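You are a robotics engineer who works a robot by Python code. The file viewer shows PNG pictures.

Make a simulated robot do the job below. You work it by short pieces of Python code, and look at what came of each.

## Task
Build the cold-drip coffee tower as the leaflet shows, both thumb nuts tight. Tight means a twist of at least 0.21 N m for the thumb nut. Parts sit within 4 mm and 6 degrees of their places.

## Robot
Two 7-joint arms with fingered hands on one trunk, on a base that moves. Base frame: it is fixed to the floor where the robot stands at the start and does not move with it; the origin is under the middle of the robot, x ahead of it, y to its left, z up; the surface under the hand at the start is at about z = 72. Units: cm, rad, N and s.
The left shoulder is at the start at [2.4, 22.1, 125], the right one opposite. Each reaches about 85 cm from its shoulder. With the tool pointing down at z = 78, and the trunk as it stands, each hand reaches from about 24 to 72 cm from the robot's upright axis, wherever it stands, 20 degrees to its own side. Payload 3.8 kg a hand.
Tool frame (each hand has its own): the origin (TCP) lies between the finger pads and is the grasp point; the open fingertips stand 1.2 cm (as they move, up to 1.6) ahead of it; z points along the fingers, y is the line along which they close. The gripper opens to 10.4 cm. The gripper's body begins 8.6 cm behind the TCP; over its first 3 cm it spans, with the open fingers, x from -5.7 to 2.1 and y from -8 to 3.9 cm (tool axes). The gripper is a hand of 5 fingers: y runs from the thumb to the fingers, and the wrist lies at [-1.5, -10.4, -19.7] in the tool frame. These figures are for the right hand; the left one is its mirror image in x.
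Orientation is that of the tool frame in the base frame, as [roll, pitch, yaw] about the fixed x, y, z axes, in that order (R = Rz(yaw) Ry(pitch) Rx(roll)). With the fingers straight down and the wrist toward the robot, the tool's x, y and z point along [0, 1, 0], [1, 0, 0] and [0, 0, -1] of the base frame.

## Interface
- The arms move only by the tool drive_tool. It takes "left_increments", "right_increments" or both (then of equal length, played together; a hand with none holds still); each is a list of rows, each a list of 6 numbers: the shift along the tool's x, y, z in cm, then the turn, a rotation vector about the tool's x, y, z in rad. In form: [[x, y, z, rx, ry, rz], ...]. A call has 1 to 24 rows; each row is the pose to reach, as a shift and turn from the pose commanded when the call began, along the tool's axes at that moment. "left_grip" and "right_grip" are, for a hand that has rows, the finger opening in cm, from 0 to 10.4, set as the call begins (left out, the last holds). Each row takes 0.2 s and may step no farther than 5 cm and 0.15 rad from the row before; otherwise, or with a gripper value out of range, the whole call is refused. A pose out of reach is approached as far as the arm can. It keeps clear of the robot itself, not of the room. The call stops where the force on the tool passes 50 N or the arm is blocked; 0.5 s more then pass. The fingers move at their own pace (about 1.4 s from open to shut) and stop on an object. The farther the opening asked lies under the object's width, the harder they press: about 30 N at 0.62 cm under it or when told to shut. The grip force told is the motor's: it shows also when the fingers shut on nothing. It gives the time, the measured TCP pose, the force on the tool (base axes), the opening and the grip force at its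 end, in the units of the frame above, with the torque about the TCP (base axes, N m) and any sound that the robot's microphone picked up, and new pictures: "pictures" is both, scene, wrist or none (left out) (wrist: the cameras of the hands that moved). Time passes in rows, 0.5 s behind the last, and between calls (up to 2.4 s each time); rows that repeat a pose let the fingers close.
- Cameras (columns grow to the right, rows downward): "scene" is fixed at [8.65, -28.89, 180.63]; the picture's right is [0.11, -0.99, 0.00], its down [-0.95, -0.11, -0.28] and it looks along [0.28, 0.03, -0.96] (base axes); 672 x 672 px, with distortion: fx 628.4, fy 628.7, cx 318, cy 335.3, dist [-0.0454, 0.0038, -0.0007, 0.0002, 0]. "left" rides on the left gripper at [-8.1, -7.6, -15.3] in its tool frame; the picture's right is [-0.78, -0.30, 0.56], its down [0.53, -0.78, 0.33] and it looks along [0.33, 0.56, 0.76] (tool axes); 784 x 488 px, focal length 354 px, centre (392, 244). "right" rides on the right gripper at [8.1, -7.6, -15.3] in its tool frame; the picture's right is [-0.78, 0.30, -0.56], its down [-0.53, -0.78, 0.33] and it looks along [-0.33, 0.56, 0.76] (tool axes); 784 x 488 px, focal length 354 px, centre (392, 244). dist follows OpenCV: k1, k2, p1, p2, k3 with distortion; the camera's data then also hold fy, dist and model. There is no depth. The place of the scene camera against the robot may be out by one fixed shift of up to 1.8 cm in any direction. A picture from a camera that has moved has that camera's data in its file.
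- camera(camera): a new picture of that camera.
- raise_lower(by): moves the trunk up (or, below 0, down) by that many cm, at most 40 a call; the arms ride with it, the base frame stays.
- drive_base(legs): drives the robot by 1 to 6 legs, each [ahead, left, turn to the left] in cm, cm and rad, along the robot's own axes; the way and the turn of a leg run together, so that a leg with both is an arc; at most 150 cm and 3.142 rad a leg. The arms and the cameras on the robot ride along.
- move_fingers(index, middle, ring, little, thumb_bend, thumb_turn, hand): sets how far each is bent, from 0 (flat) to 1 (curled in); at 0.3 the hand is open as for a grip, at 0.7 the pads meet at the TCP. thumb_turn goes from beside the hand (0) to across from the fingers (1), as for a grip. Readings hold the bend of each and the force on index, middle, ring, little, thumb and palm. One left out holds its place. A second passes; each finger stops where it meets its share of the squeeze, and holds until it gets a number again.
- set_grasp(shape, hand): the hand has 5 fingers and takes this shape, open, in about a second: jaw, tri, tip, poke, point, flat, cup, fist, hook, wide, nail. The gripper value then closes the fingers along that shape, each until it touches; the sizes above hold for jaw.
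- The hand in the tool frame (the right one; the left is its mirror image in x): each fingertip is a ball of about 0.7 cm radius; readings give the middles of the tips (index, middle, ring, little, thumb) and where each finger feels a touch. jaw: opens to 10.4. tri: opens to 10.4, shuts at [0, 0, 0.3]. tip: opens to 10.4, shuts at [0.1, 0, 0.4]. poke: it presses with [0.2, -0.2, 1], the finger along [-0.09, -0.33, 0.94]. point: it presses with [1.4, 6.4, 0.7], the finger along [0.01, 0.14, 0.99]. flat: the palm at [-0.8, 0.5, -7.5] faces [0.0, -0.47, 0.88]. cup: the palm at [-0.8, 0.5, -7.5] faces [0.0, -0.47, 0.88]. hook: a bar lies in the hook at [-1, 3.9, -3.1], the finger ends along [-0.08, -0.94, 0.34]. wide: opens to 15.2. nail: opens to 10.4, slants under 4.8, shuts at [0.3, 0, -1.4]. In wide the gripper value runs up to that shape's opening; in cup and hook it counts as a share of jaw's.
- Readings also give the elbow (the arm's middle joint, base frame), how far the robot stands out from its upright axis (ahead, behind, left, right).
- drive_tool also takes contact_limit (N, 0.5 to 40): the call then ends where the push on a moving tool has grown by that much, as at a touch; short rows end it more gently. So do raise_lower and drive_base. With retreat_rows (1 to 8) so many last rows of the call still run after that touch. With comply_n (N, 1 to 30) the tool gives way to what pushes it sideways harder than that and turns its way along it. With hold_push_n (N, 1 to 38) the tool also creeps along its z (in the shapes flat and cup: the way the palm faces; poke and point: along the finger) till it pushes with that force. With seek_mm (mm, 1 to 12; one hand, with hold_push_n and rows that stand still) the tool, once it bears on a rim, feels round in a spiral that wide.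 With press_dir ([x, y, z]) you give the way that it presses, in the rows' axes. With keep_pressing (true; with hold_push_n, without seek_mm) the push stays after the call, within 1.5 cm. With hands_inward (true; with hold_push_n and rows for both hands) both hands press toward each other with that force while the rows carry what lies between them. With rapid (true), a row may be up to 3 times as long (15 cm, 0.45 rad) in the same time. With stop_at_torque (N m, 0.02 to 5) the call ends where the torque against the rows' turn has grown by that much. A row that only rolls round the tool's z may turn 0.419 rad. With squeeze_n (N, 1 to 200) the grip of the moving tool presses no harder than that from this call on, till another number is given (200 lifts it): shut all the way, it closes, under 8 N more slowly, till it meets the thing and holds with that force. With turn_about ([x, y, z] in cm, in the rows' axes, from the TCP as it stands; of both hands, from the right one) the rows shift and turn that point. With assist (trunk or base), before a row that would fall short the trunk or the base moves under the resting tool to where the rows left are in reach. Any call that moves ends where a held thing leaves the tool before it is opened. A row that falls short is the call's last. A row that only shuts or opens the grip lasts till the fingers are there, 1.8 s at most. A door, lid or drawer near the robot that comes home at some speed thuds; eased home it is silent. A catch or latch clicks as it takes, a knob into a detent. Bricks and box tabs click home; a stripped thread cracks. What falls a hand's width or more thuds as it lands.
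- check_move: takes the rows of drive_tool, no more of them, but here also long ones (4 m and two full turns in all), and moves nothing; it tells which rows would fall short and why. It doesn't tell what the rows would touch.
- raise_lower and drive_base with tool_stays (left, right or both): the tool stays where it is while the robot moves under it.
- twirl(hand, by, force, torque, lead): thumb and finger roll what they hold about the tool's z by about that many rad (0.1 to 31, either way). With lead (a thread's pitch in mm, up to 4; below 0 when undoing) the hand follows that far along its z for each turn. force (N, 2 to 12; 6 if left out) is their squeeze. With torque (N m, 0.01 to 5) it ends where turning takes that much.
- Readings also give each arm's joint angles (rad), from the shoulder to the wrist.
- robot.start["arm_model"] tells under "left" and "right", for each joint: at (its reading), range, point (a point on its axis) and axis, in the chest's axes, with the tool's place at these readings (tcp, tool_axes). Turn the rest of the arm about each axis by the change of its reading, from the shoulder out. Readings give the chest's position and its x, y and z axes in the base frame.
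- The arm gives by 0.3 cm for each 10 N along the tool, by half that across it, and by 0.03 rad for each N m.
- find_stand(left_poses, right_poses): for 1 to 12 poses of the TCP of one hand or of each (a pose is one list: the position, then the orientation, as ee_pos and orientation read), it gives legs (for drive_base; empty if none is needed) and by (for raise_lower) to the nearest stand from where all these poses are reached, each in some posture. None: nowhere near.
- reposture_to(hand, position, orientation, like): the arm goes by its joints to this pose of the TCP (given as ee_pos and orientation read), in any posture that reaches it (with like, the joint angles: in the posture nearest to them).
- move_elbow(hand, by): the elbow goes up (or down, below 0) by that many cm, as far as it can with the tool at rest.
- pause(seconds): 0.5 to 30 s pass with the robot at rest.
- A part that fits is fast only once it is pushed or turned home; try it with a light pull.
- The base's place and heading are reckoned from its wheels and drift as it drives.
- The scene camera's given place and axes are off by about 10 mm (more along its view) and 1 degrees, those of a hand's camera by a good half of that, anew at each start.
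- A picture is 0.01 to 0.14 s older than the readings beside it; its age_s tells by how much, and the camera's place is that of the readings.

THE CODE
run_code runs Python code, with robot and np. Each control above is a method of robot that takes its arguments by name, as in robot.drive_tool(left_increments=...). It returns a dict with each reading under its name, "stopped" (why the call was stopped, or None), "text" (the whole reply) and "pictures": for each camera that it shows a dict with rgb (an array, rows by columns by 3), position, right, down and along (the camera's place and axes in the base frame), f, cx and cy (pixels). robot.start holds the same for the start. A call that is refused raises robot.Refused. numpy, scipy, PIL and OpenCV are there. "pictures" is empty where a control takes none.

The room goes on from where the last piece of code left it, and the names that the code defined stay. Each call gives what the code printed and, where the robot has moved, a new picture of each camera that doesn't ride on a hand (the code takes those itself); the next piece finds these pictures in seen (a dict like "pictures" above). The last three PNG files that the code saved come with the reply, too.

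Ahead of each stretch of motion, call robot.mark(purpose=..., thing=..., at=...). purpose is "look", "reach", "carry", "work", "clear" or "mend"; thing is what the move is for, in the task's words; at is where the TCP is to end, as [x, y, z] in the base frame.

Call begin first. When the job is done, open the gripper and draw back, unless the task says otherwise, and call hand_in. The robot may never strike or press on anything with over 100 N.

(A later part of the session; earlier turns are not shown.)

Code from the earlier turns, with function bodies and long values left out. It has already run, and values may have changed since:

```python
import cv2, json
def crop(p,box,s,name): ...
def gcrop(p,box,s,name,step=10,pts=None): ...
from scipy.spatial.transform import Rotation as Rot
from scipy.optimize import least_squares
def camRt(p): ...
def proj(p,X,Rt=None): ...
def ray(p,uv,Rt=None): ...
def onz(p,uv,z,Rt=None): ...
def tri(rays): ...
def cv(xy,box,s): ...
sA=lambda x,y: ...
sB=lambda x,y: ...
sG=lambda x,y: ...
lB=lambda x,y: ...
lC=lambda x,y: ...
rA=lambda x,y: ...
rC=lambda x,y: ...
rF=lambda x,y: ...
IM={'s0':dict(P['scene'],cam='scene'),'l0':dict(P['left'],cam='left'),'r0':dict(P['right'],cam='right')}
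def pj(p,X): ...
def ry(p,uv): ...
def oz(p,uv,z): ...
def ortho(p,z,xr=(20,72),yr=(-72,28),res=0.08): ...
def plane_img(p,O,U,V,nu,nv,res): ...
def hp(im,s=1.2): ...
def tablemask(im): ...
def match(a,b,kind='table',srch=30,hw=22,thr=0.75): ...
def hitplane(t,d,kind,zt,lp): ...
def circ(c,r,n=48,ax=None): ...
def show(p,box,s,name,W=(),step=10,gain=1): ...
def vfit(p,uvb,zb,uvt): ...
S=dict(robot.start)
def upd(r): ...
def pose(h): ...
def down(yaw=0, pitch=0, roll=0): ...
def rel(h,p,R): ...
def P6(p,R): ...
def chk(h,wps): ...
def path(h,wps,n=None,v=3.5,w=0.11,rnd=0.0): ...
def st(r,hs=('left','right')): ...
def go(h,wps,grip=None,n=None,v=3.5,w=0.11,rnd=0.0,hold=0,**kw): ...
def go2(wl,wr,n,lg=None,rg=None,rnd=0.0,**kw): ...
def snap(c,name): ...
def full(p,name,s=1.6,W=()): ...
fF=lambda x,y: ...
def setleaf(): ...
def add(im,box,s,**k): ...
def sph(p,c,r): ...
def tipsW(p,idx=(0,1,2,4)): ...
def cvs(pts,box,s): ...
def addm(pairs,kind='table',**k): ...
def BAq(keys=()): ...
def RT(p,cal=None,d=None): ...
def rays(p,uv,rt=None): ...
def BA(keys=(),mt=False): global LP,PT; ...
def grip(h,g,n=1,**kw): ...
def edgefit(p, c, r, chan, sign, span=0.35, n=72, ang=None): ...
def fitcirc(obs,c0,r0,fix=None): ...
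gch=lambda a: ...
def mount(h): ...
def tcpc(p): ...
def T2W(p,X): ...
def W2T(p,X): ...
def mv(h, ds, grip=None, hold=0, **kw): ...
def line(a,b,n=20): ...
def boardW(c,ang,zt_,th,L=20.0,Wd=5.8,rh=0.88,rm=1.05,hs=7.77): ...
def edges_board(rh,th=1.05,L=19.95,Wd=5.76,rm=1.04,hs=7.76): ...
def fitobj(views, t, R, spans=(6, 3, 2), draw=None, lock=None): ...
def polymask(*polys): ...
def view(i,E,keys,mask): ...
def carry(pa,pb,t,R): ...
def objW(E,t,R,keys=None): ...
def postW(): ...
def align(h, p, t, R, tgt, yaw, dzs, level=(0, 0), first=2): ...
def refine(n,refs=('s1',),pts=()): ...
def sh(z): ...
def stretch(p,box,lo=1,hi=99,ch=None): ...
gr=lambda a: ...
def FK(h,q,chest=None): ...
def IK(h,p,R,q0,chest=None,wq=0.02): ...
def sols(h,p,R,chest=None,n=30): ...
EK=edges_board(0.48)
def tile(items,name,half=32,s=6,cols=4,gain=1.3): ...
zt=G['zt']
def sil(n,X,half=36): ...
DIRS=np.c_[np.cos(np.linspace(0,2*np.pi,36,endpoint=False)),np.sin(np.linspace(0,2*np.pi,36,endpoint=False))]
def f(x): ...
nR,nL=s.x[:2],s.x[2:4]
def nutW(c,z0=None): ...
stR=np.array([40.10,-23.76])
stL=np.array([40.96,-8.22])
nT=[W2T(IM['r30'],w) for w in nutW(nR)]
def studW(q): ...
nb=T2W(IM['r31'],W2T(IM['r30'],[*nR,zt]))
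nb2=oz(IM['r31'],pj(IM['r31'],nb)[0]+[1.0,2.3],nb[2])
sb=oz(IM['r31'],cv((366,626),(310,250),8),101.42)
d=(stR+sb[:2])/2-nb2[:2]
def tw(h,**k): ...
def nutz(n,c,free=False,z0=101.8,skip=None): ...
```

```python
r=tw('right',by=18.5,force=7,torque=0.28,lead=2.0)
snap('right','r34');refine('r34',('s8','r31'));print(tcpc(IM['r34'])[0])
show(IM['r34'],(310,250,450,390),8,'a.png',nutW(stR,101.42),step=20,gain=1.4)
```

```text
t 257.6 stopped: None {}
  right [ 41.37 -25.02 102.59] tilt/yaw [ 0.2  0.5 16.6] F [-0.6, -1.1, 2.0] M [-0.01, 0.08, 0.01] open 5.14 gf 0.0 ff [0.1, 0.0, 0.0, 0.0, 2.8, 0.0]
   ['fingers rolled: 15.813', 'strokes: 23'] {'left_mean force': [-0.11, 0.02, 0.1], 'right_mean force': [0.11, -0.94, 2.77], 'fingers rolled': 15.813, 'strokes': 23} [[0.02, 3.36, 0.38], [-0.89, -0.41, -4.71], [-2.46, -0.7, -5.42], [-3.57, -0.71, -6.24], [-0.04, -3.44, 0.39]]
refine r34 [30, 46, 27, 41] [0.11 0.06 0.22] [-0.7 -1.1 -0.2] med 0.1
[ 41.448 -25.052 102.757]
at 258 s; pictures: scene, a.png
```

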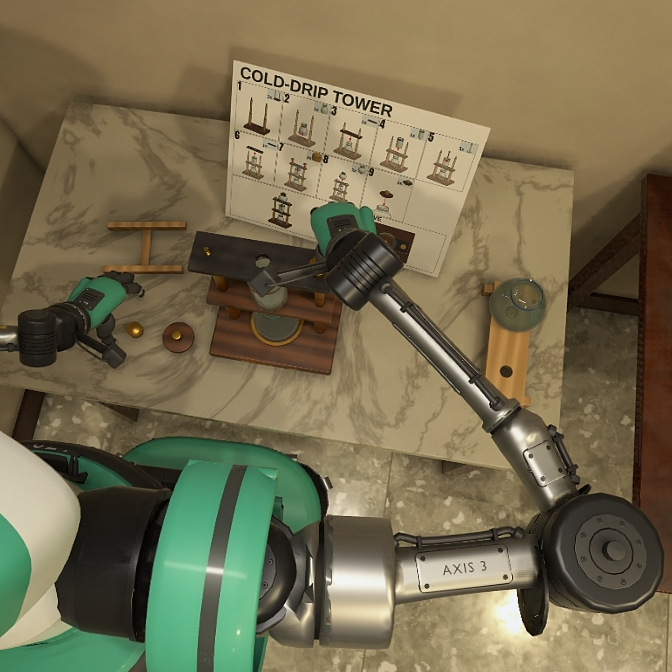

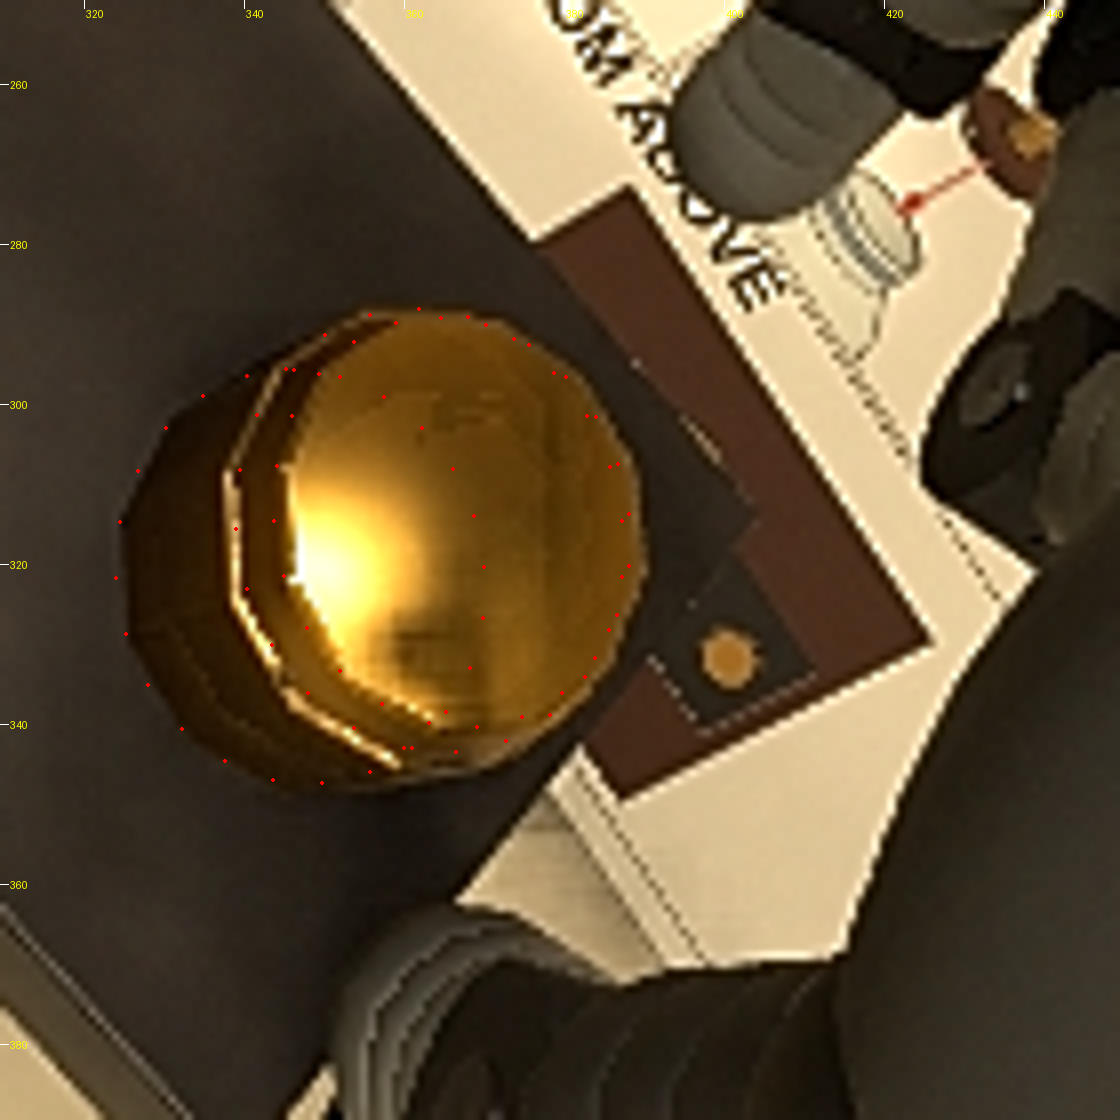

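```python
print(r['text'])
RH=[(784,280),(600,200),(520,170),(430,190),(385,250),(385,290),(420,300),(420,345),(345,355),(345,400),(430,440),(470,488),(784,488)]
full(IM['r34'],'a.png',W=studW(stL)+objW(EK,np.r_[40.53,-15.98,101.42],Rot.from_euler('z',86.8,degrees=True),['mt','pt','Nt','Ft','hM']))
IM['s9']=dict(seen['scene'],cam='scene')
for n in ['r31','r33','r34']:
    fitobj([view(n,EK,['mt','pt','pb','Nt','Ft','hM'],polymask(RH,[(315,280),(425,280),(425,355),(315,355)]))],np.r_[40.53,-15.98,101.42],Rot.from_euler('z',86.8,degrees=True),spans=(3,2))
```

```text
time: 257.6
left_ee_pos: [36.45, 9.14, 80.12]
left_orientation: [3.141, 0.0, 1.31]
left_wrist_force: [-0.6, 0.0, -0.2]
left_mean force: [-0.11, 0.02, 0.1]
left_moment: [-0.02, 0.0, 0.03]
left_opening: 7.43
left_gripper_force: 0.0
left_shape: jaw
left_bend: [0.41, 0.41, 0.41, 0.41, 0.42, 0.99]
left_finger forces: [0.0, 0.0, 0.0, 0.0, 0.0, 0.0]
left_fingertips: [[-0.56, 4.54, 0.42], [1.15, 4.48, 0.4], [2.73, 4.48, -0.02], [4.26, 4.61, -1.46], [0.02, -4.51, 0.26]]
left_joint angles: [0.979, 0.883, -1.754, 2.094, 0.164, -1.03, 1.417]
left_elbow: [18.78, 42.97, 112.5]
right_ee_pos: [41.37, -25.02, 102.59]
right_orientation: [-3.133, -0.003, 1.86]
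right_wrist_force: [-0.6, -1.1, 2.0]
right_mean force: [0.11, -0.94, 2.77]
right_moment: [-0.01, 0.08, 0.01]
right_opening: 5.14
right_gripper_force: 0.0
right_shape: tip
right_bend: [0.5, 0.93, 0.95, 0.96, 0.5, 1.0]
right_finger forces: [0.1, 0.0, 0.0, 0.0, 2.8, 0.0]
right_fingertips: [[0.02, 3.36, 0.38], [-0.89, -0.41, -4.71], [-2.46, -0.7, -5.42], [-3.57, -0.71, -6.24], [-0.04, -3.44, 0.39]]
right_touch: [-, -, -, -, [0.21, -3.24, 0.91]]
right_joint angles: [1.422, 1.506, -1.475, 2.309, 1.131, -0.963, 0.642]
right_elbow: [7.04, -51.01, 124.38]
trunk travel left (down, up): [-32.6, 13.0]
robot x, y, heading: [-0.06, -0.14, 0.003]
stands out: [46.5, 31.6, 49.4, 57.8]
chest position: [-1.75, 0.02, 125.59]
chest axes: [[0.9989, 0.0, -0.046], [0.0, 1.0, 0.0], [0.046, 0.0, 0.9989]]
fingers rolled: 15.813
strokes: 23
n [276] med px 0.16 t [ 40.505 -16.04  101.744] rpy [ 1.05  0.48 86.48]
n [237] med px 0.17 t [ 40.458 -16.039 101.769] rpy [ 0.91  0.66 86.36]
n [276] med px 0.2 t [ 40.494 -15.964 101.712] rpy [ 1.32  0.32 86.04]
at 258 s; pictures: a.png
```

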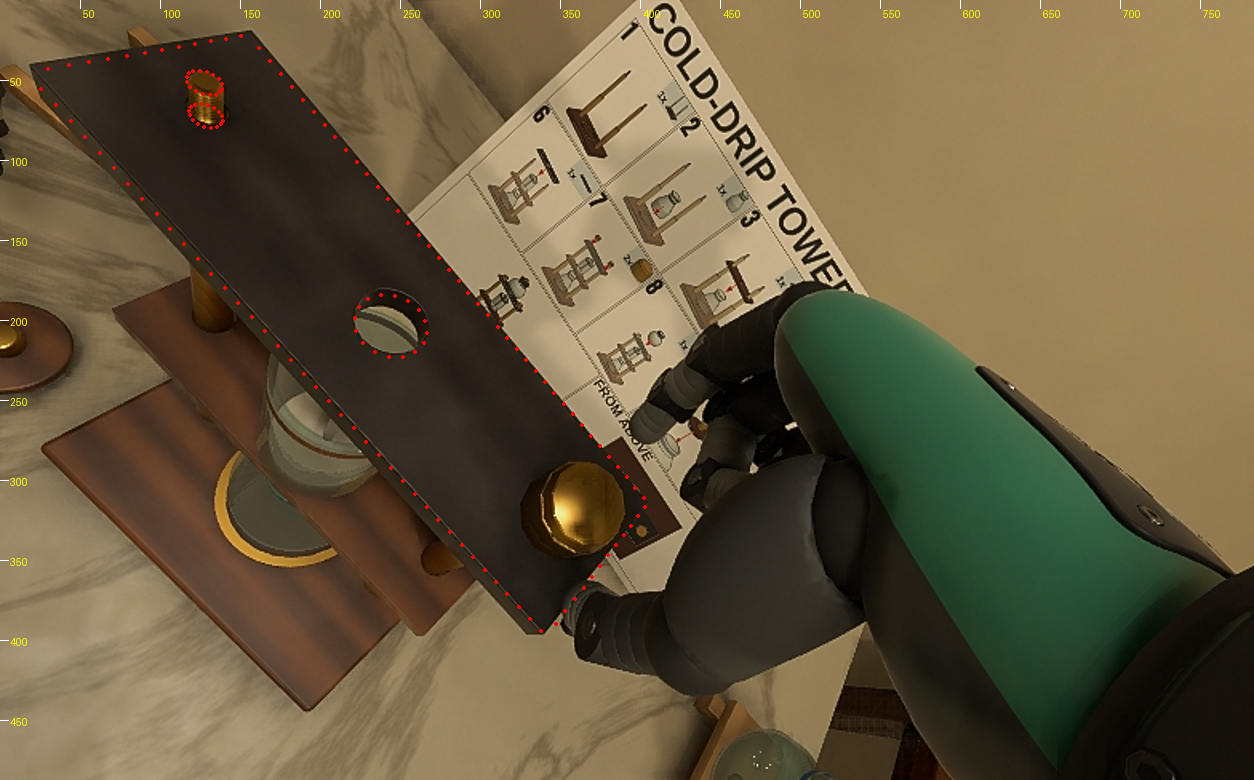

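```python
robot.mark(purpose='work',thing='right thumb nut',at=[40.1,-23.76,103.15])
r=mv('right',[[0,0,0.3],[0,0,0.6],[0,0,0.8]])
r=upd(robot.set_grasp(shape='tri',hand='right'));st(r,['right'])
r=go('right',[([40.08,-23.74,103.2],down(45))],n=8,grip=6.0)
snap('right','r35');refine('r35',('s8','r31'));print(tcpc(IM['r35'])[0],S['right_fingertips'])
show(IM['r35'],(310,230,470,400),7,'a.png',nutW(stR,101.6),step=20,gain=1.4)
```

```text
t 258.6 stopped: None {}
  right [ 41.34 -25.1  103.35] tilt/yaw [ 0.1  0.2 16.6] F [0.3, -0.2, -1.1] M [0.01, -0.03, 0.03] open 5.19 gf 0.1 ff [0.0, 0.1, 0.1, 0.0, 0.0, 0.0]
   [] 
t 259.5 stopped: None {}
  right [ 41.35 -25.1  103.35] tilt/yaw [ 0.1  0.2 16.6] F [0.3, -0.3, 0.0] M [-0.01, -0.02, 0.01] open 10.14 gf 0.0 ff [0.0, 0.1, 0.1, 0.1, 0.0, 0.1]
t 261.4 stopped: None {}
  right [ 40.05 -23.74 103.15] tilt/yaw [ 0.2  0.3 44.9] F [-0.1, 0.0, -0.9] M [0.0, 0.01, -0.03] open 6.02 gf 0.1 ff [0.0, 0.0, 0.0, 0.0, 0.0, 0.0]
refine r35 [27, 24, 74, 23] [0.02 0.19 0.03] [-0.8 -0.6 -1. ] med 0.09
[ 40.163 -23.645 103.19 ] [[0.8, 3.75, 0.35], [-0.9, 3.67, 0.34], [-2.46, -0.7, -5.42], [-3.57, -0.71, -6.24], [0.03, -3.79, 0.29]]
at 261 s; pictures: scene, a.png
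```

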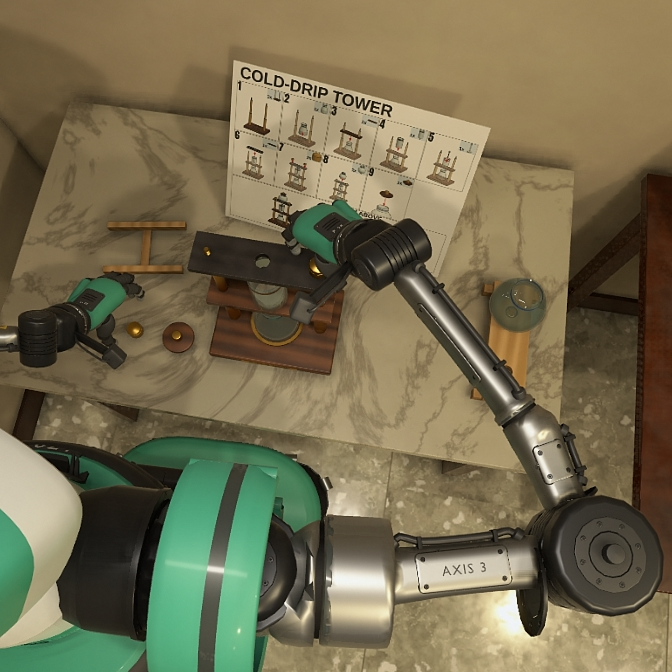

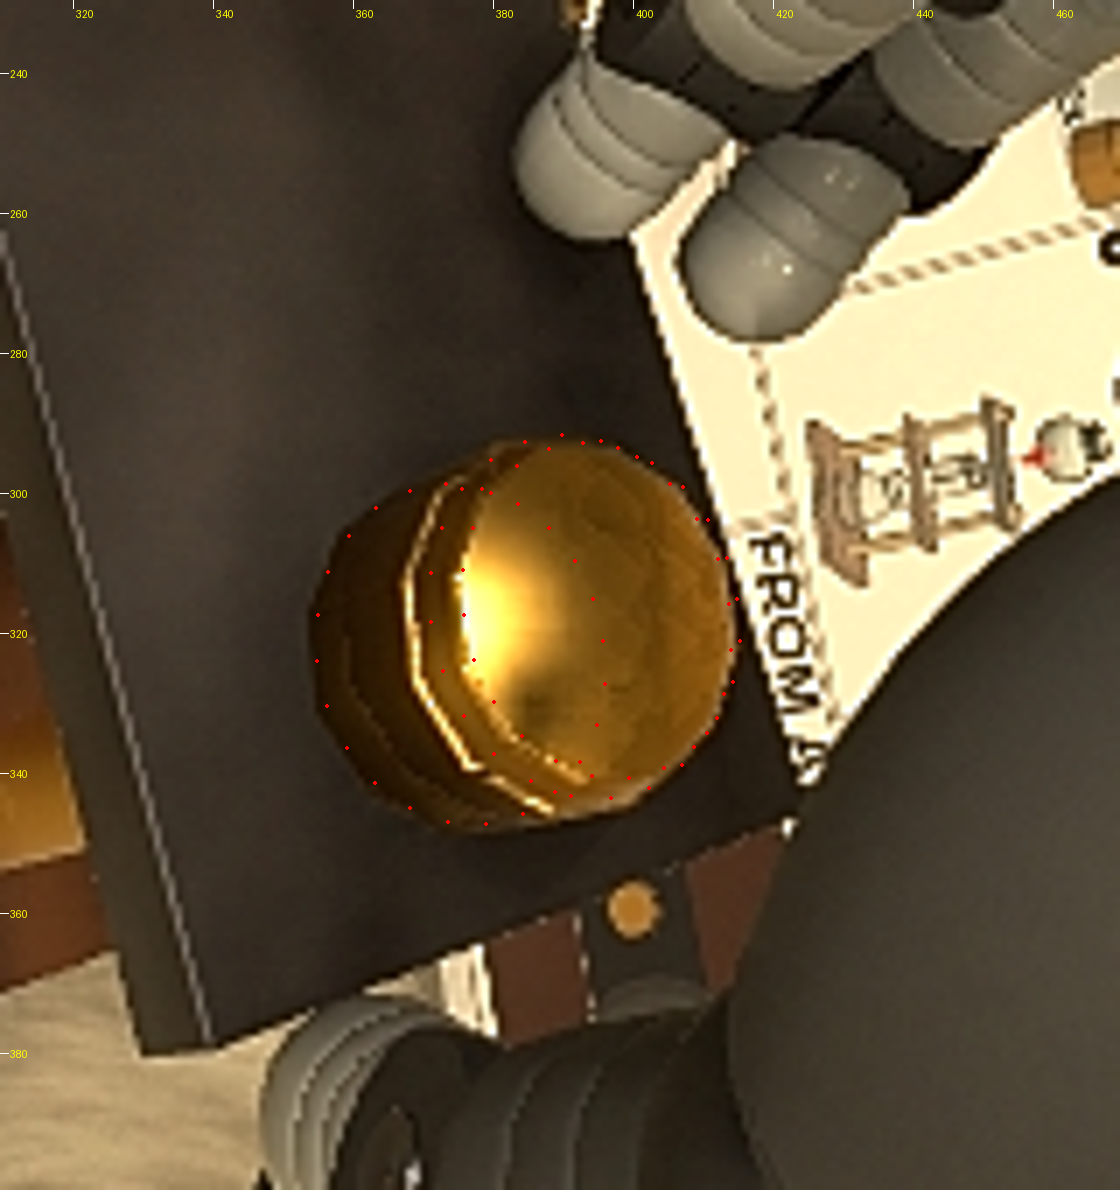

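```python
def meanM(h,n=12):
    L=[robot.camera(camera=h) for _ in range(n)];M=np.array([r[h+'_moment'] for r in L]);F=np.array([r[h+'_wrist_force'] for r in L])
    print('  M mean',M.mean(0),'sd',M.std(0),'F',F.mean(0),'t',L[0]['time'],L[-1]['time']);return M.mean(0)
meanM('right',8)
grip('right',0,n=3,squeeze_n=35)
meanM('right',8);snap('right','r36')
r=upd(robot.drive_tool(right_increments=[[0,0,0,0,0,0.025*(k+1)] for k in range(20)],stop_at_torque=0.28,turn_about=[0,-0.13,0]));st(r,['right']);print(r['right_fingertips'],r.get('right_touch'))
meanM('right');snap('right','r37')
show(IM['r36'],(330,250,450,380),6,'a.png',step=20,gain=1.4);show(IM['r37'],(330,250,450,380),6,'b.png',step=20,gain=1.4)
```

```text
Traceback (most recent call last):
  File "code72", line 5, in <module>
    meanM('right',8)
    ~~~~~^^^^^^^^^^^
  File "code72", line 3, in meanM
    L=[robot.camera(camera=h) for _ in range(n)];M=np.array([r[h+'_moment'] for r in L]);F=np.array([r[h+'_wrist_force'] for r in L])
                                                             ~^^^^^^^^^^^^^
KeyError: 'right_moment'
at 261 s; pictures: none, as the robot has not moved
```

```python
grip('right',0,n=3,squeeze_n=35)
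snap('right','r36')
r=upd(robot.drive_tool(right_increments=[[0,0,0,0,0,0.025*(k+1)] for k in range(20)],stop_at_torque=0.28,turn_about=[0,-0.13,0]));st(r,['right']);print(r['right_fingertips'],r.get('right_touch'))
snap('right','r37')
show(IM['r36'],(330,250,450,380),6,'a.png',step=20,gain=1.4);show(IM['r37'],(330,250,450,380),6,'b.png',step=20,gain=1.4)
```

```text
t 264.1 stopped: None {}
  right [ 39.98 -23.68 103.19] tilt/yaw [ 0.2  0.2 44.9] F [-0.2, -1.6, -0.2] M [0.02, 0.01, -0.01] open 1.6 gf 30.1 ff [13.8, 13.9, 0.0, 0.0, 29.0, 0.0]
  tips [[0.91, 1.48, 0.46], [-1.25, 1.4, 0.25], [-2.5, -0.73, -6.31], [-3.58, -0.68, -6.84], [0.02, -1.87, 0.23]] {'right_touch': [[0.75, 1.13, 0.41], [-1.05, 1.06, 0.38], None, None, [0.03, -1.35, 0.3]]}
t 270.4 stopped: None {}
  right [ 40.08 -23.94 103.19] tilt/yaw [ 0.2 -0.1 16.6] F [-1.2, -3.4, -1.1] M [0.0, -0.13, 0.2] open 1.47 gf 29.6 ff [18.1, 15.7, 0.1, 0.0, 28.1, 0.1]
[[1.14, 1.36, 0.39], [-1.25, 1.3, 0.32], [-2.49, -0.42, -6.59], [-3.72, -0.66, -7.06], [0.15, -1.75, 0.3]] [[0.88, 1.13, 0.42], [-0.75, 0.98, 0.71], None, None, [0.13, -1.41, 0.33]]
at 270 s; pictures: scene, a.png, b.png
```

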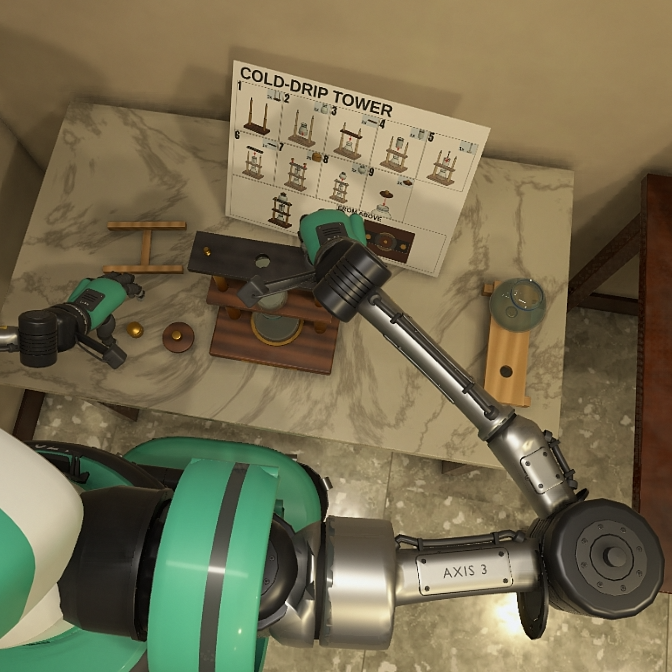

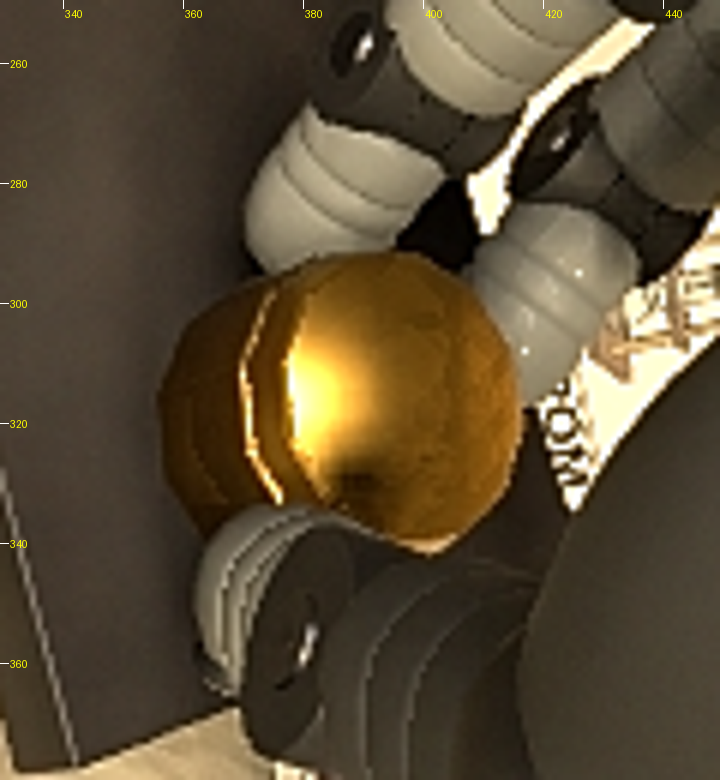

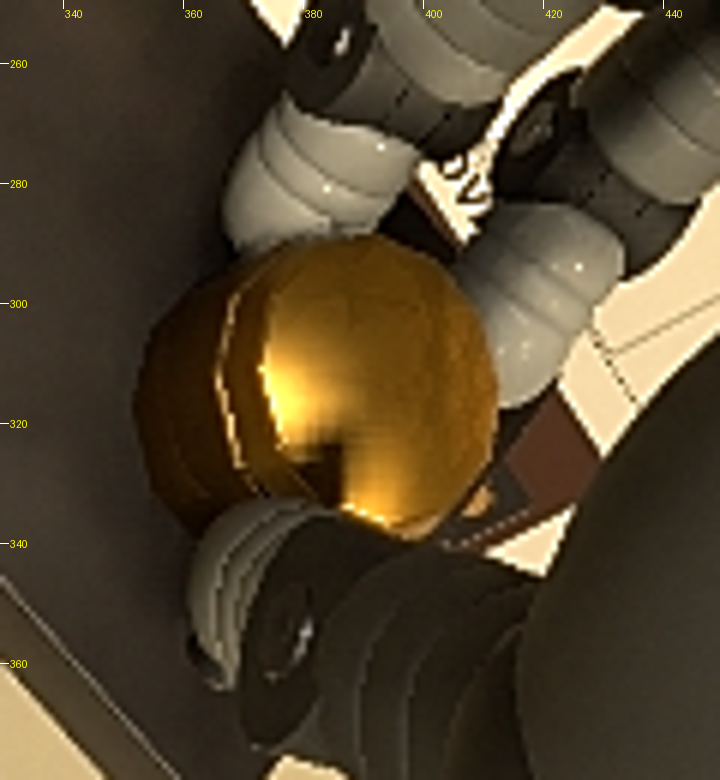

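```python
print([l for l in r['text'].split('\n') if 'allow' in l],S['right_joint angles'])
r=upd(robot.drive_tool(right_increments=[[0.012*(k+1),0,0,0,0,0.025*(k+1)] for k in range(8)],stop_at_torque=0.09));st(r,['right']);print(r['right_fingertips'],r.get('right_touch'),S['right_joint angles'])
snap('right','r38');show(IM['r38'],(330,250,450,380),6,'b.png',step=20,gain=1.4)
```

```text
["right joints allow a turn about the tool's z of: [2.094, -3.665]"] [1.382, 1.522, -1.414, 2.375, 1.112, -0.991, 0.693]
t 272.8 stopped: None {}
  right [ 40.24 -24.13 103.19] tilt/yaw [-0.2  0.   4.7] F [2.7, -6.4, 2.0] M [-0.06, -0.13, 0.1] open 1.44 gf 30.2 ff [18.9, 13.4, 0.1, 0.0, 28.8, 0.0]
[[1.08, 1.49, 0.32], [-0.98, 1.27, 0.2], [-2.49, -0.42, -6.59], [-3.72, -0.66, -7.06], [-0.17, -1.81, 0.29]] [[0.96, 1.08, 0.34], [-0.64, 0.92, 0.59], None, None, [0.04, -1.37, 0.34]] [1.374, 1.477, -1.403, 2.412, 0.972, -1.138, 0.979]
at 273 s; pictures: scene, b.png
```

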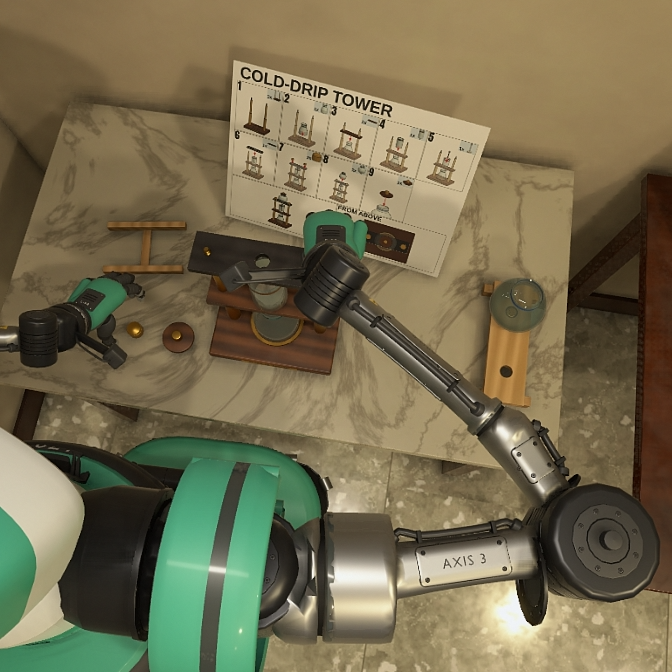

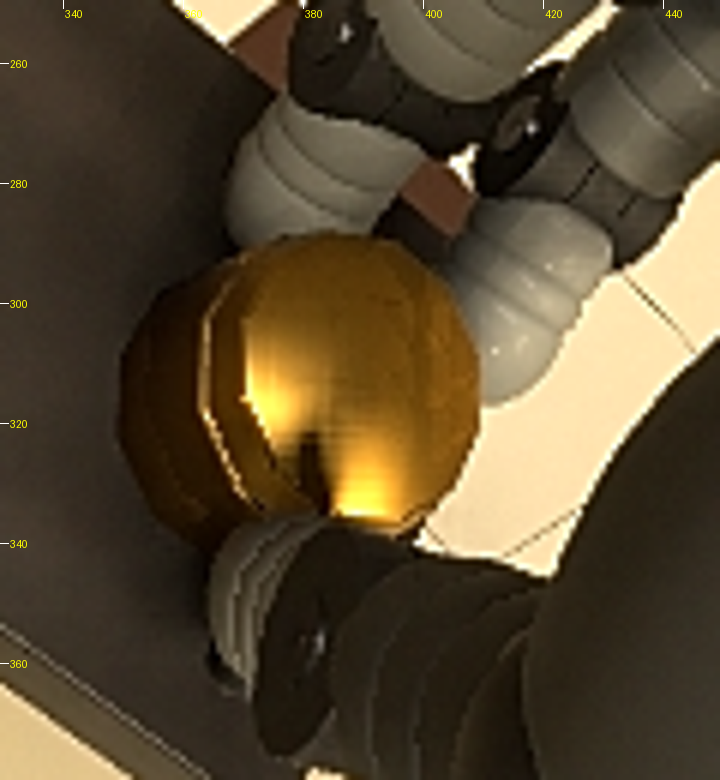

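```python
grip('right',4.2)
r=go('right',[([40.08,-23.72,103.15],down(55))],n=9)
snap('right','r39');refine('r39',('s8','r31'));print(tcpc(IM['r39'])[0],S['right_joint angles'])
show(IM['r39'],(310,230,470,400),7,'a.png',nutW(stR,101.55),step=20,gain=1.4)
snap('scene','s10')
a=IM['s1']['rgb'][330:380,205:340].astype(int);b=IM['s10']['rgb'][330:380,205:340].astype(int)
print('base shift px',cv2.phaseCorrelate(hp(IM['s8']['rgb'])[335:380,205:340],hp(IM['s10']['rgb'])[335:380,205:340]))
```

```text
t 275.3 stopped: None {}
  right [ 40.26 -24.16 103.16] tilt/yaw [-0.2  0.   4.7] F [-0.2, 0.1, -0.2] M [0.0, 0.0, 0.01] open 4.22 gf 0.0 ff [0.0, 0.0, 0.0, 0.0, 0.0, 0.0]
  tips [[0.87, 2.83, 0.38], [-0.9, 2.85, 0.4], [-2.48, -0.78, -5.58], [-3.55, -0.85, -6.31], [-0.03, -2.86, 0.34]] {}
t 277.6 stopped: None {}
  right [ 39.85 -23.29 103.15] tilt/yaw [ 0.3 -0.1 55.3] F [-0.5, 0.2, -0.3] M [0.0, -0.02, -0.01] open 4.22 gf 0.0 ff [0.0, 0.0, 0.1, 0.0, 0.1, 0.1]
refine r39 [33, 12, 66, 5] [ 0.11 -0.07 -0.05] [-1.8 -0.7 -0.9] med 0.11
[ 39.961 -23.218 103.123] [1.335, 1.482, -1.351, 2.157, 1.74, -0.92, -0.368]
base shift px ((0.5518016388131031, 0.5093127361213234), 0.9699722480773926)
at 278 s; pictures: scene, a.png
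```

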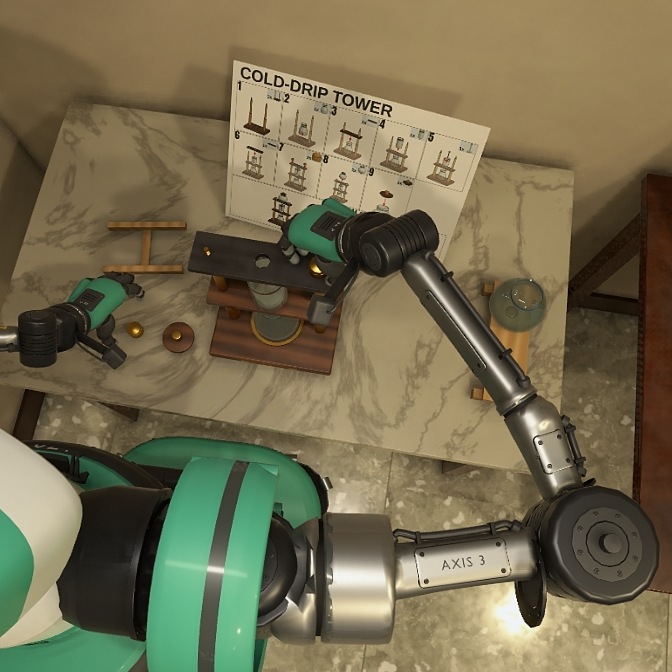

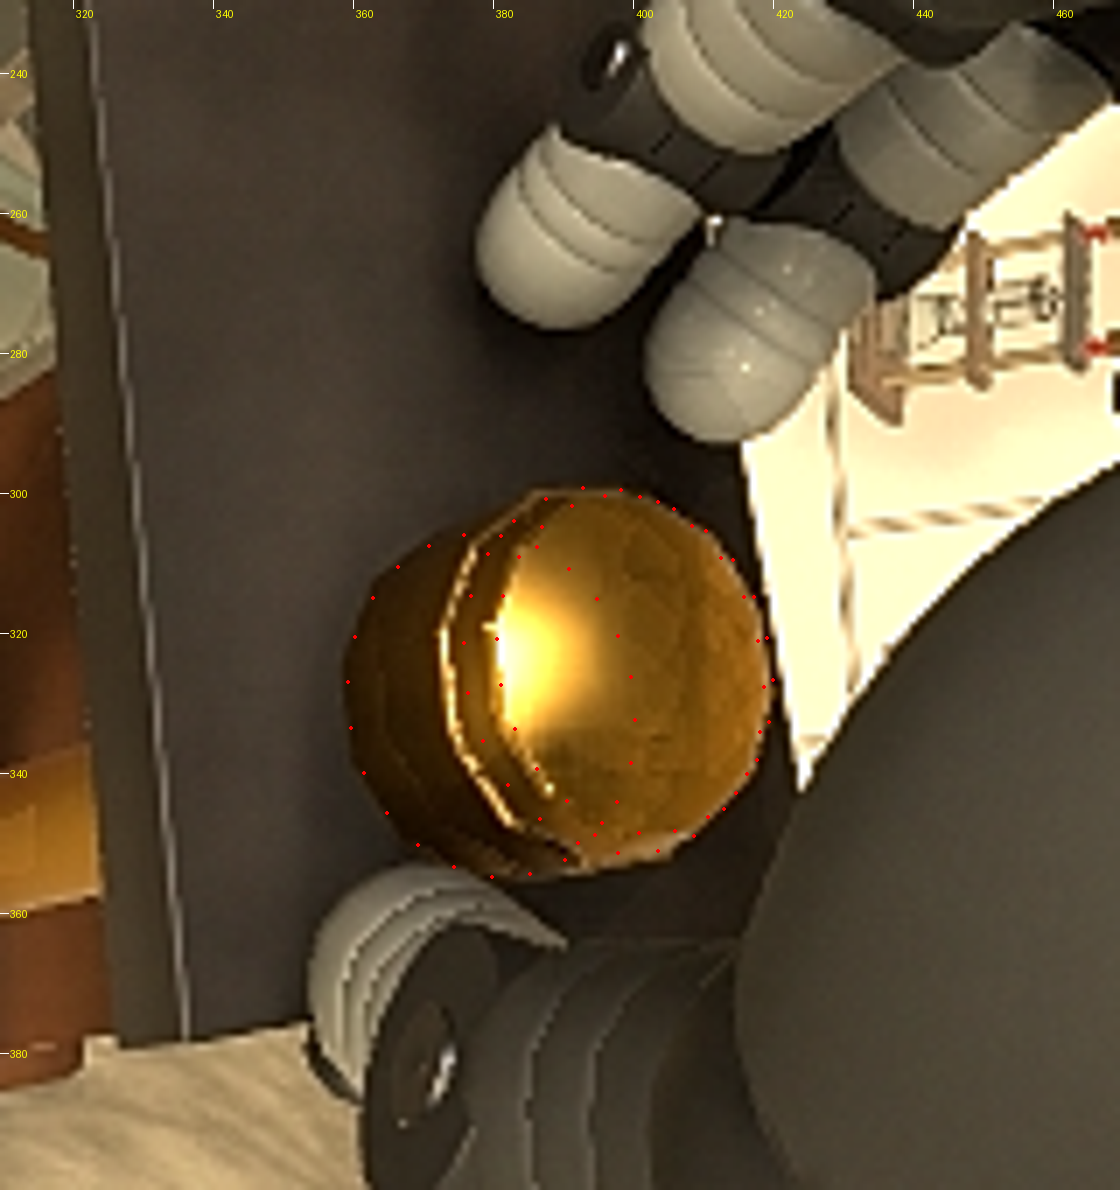

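```python
r=mv('right',[[0.08,-0.24,0],[0.16,-0.48,0]],grip=3.4)
grip('right',0,n=2,squeeze_n=200)
snap('right','r40')
r=upd(robot.drive_tool(right_increments=[[0,0,0,0,0,0.06*(k+1)] for k in range(9)],stop_at_torque=0.3));st(r,['right']);print(r['right_fingertips'],r.get('right_touch'),S['right_joint angles'])
snap('right','r41')
show(IM['r40'],(330,250,450,380),6,'a.png',step=20,gain=1.4);show(IM['r41'],(330,250,450,380),6,'b.png',step=20,gain=1.4)
```

```text
t 278.5 stopped: None {}
  right [ 40.   -23.74 103.03] tilt/yaw [ 0.3 -0.1 55.2] F [-1.3, -2.5, 0.3] M [0.0, -0.05, 0.0] open 3.0 gf 0.1 ff [2.4, 2.1, 0.0, 0.0, 7.0, 0.0]
   [] 
t 280.0 stopped: None {}
  right [ 40.02 -23.72 103.12] tilt/yaw [ 0.2 -0.1 55.1] F [-0.9, -3.8, 0.6] M [-0.02, -0.04, -0.05] open 1.85 gf 29.4 ff [13.5, 14.5, 0.0, 0.0, 28.1, 0.0]
  tips [[0.91, 1.51, 0.37], [-0.93, 1.62, 0.39], [-2.45, -0.82, -6.22], [-3.5, -0.79, -6.81], [0.06, -1.78, 0.28]] {'right_touch': [[0.58, 1.2, 0.31], [-0.6, 1.2, 0.6], None, None, [0.01, -1.37, 0.25]]}
t 282.6 stopped: stopped in row 8 (right hand): the torque grew by the amount asked; the commanded pose is now the measured one {}
  right [ 39.99 -23.7  103.18] tilt/yaw [ 0.3 -0.1 32. ] F [-0.5, -0.8, 0.4] M [0.0, 0.01, 0.3] open 1.63 gf 29.7 ff [17.3, 15.2, 0.0, 0.0, 30.2, 0.0]
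[[0.96, 1.38, 0.37], [-0.83, 1.61, 0.3], [-2.5, -0.39, -6.65], [-3.73, -0.52, -6.95], [-0.36, -1.78, 0.22]] [[0.62, 1.19, 0.28], [-0.7, 1.12, 0.31], None, None, [-0.15, -1.38, 0.19]] [1.311, 1.536, -1.34, 2.302, 1.356, -0.888, 0.269]
at 283 s; pictures: scene, a.png, b.png
```

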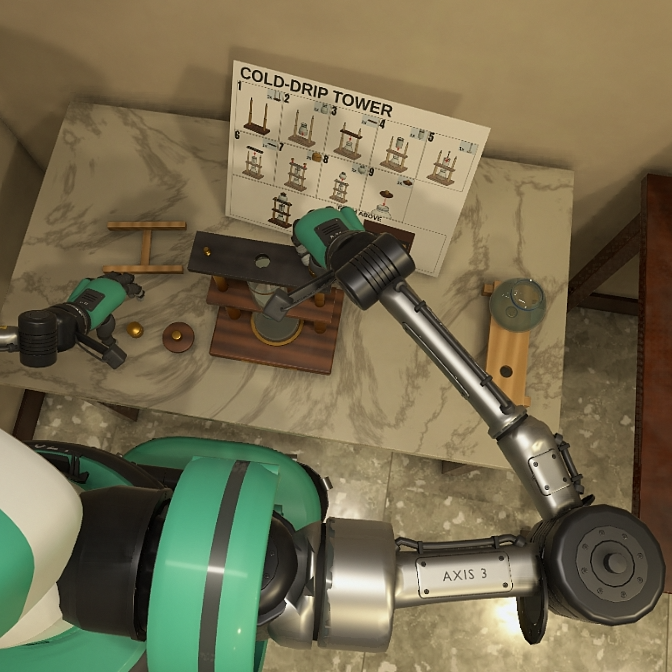

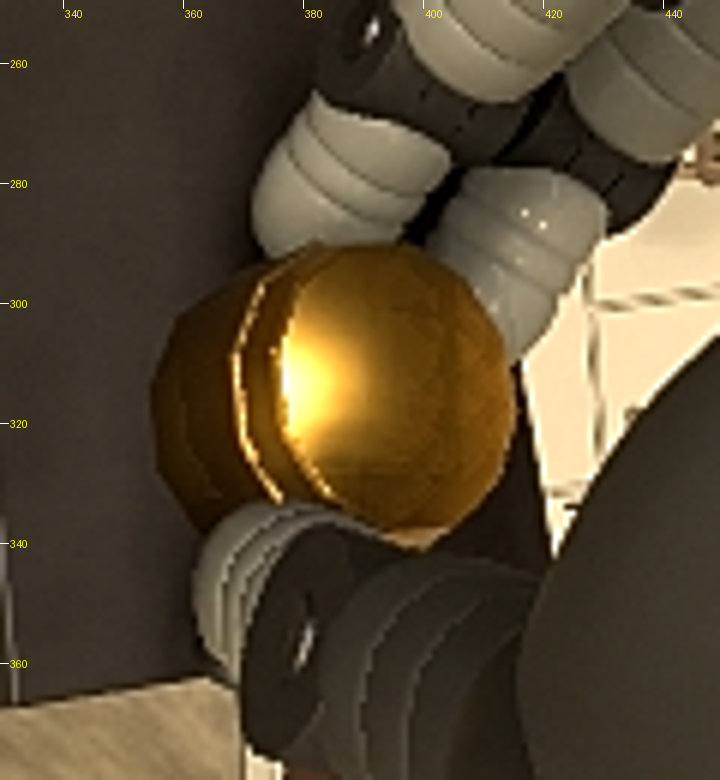

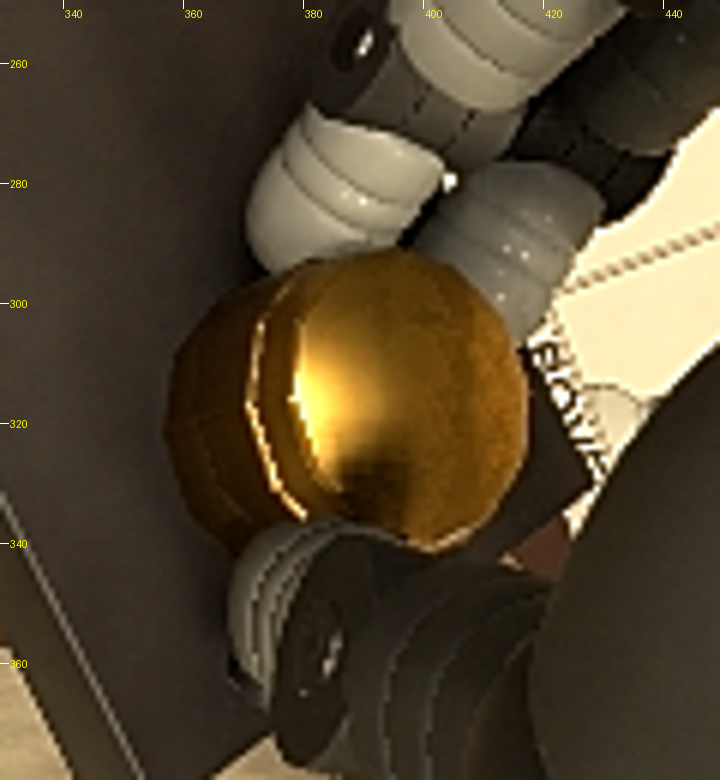

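```python
robot.mark(purpose='clear',thing='right thumb nut',at=[46.3,-57.3,92.0])
grip('right',5.0)
p=pose('right')[0]
wr=[([p[0],p[1],106.5],down(32)),([44,-42,105],down(28)),([46.3,-57.3,92],down(25))]
rows=path('right',wr,16,rnd=0.6)
c=robot.check_move(right_increments=rows);print(c['text'])
c2=chk('right',wr+[([46.3,-57.3,84],down(25)),([46.3,-57.3,95],down(25)),([43,-35,115],down(25)),([40.5,-16,115],down(25)),([40.5,-16,110],down(25))])
if 'every row' in c['text']:
    go('right',wr,n=16,rnd=0.6,grip=7.4)
    snap('right','r42');refine('r42',('s1','r12'));full(IM['r42'],'a.png');print(S['right_joint angles'],S['right_elbow'])
    robot.mark(purpose='reach',thing='left thumb nut',at=[float(nL[0]),float(nL[1]),73.3])
    r=upd(robot.set_grasp(shape='tip',hand='left'))
    snap('left','l18');refine('l18',('s1','l17'))
    p=(tcpc(IM['l18'])[0]*2+pose('left')[0])/3
    d=np.r_[nL,75.6]-p
    r=mv('left',[d*f for f in [0.1,0.3,0.55,0.8,0.95,1]],grip=4.2);print(r['left_fingertips'])
    snap('left','l19');refine('l19',('l18',));print(tcpc(IM['l19'])[0])
    show(IM['l19'],(320,230,500,410),6.5,'b.png',nutW(nL)+tipsW(IM['l19'],(0,4)),step=20,gain=1.2)
```

```text
t 284.3 stopped: None {}
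  right [ 40.   -23.66 103.15] tilt/yaw [ 0.3 -0.1 31.5] F [0.1, 0.6, 0.3] M [-0.01, 0.01, 0.0] open 4.99 gf 0.1 ff [0.0, 0.0, 0.1, 0.0, 0.0, 0.1]
  tips [[0.84, 3.08, 0.32], [-0.76, 3.16, 0.41], [-2.51, -0.73, -5.55], [-3.57, -0.92, -6.28], [0.09, -3.33, 0.28]] {}
every row is in reach
right fingertips at the last pose, as now bent (base frame): [[48.6, -55.2, 91.6], [49.4, -56.7, 91.5], [46.6, -59.9, 97.5], [46.9, -61.0, 98.1], [43.2, -58.7, 91.6]]
every row is in reach
right fingertips at the last pose, as now bent (base frame): [[42.9, -13.9, 109.7], [43.8, -15.4, 109.6], [40.9, -18.6, 115.6], [41.2, -19.7, 116.2], [37.5, -17.4, 109.7]]
t 287.9 stopped: None {}
  right [ 46.29 -57.36  91.91] tilt/yaw [ 0.1 -0.1 25.3] F [0.3, 0.9, 0.1] M [0.04, 0.0, -0.03] open 7.14 gf 0.0 ff [0.1, 0.0, 0.0, 0.0, 0.0, 0.2]
refine r42 [31, 29, 36, 13] [ 0.01  0.1  -0.06] [-1.3  2.6 -0.4] med 0.14
[1.1, 1.421, -1.391, 1.121, 2.248, -0.836, -1.077] [8.8, -50.7, 122.05]
refine l18 [36, 75] [-0.05  0.03 -0.1 ] [-0.1 -0.1 -0.3] med 0.1
t 292.6 stopped: None {}
  left [36.34  9.88 75.51] tilt/yaw [  0.    0.1 -14.9] F [0.5, 0.2, 0.2] M [0.0, 0.01, 0.02] open 4.25 gf 0.2 ff [0.1, 0.1, 0.0, 0.0, 0.0, 0.0]
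   [] 
[[0.04, 2.72, 0.43], [0.89, -0.33, -4.62], [2.47, -0.73, -5.62], [3.56, -0.81, -6.16], [0.01, -2.87, 0.31]]
refine l19 [63] [ 0.05 -0.04  0.1 ] [-0.8 -0.1 -0.6] med 0.11
[36.438  9.714 75.602]
at 293 s; pictures: scene, a.png, b.png
```

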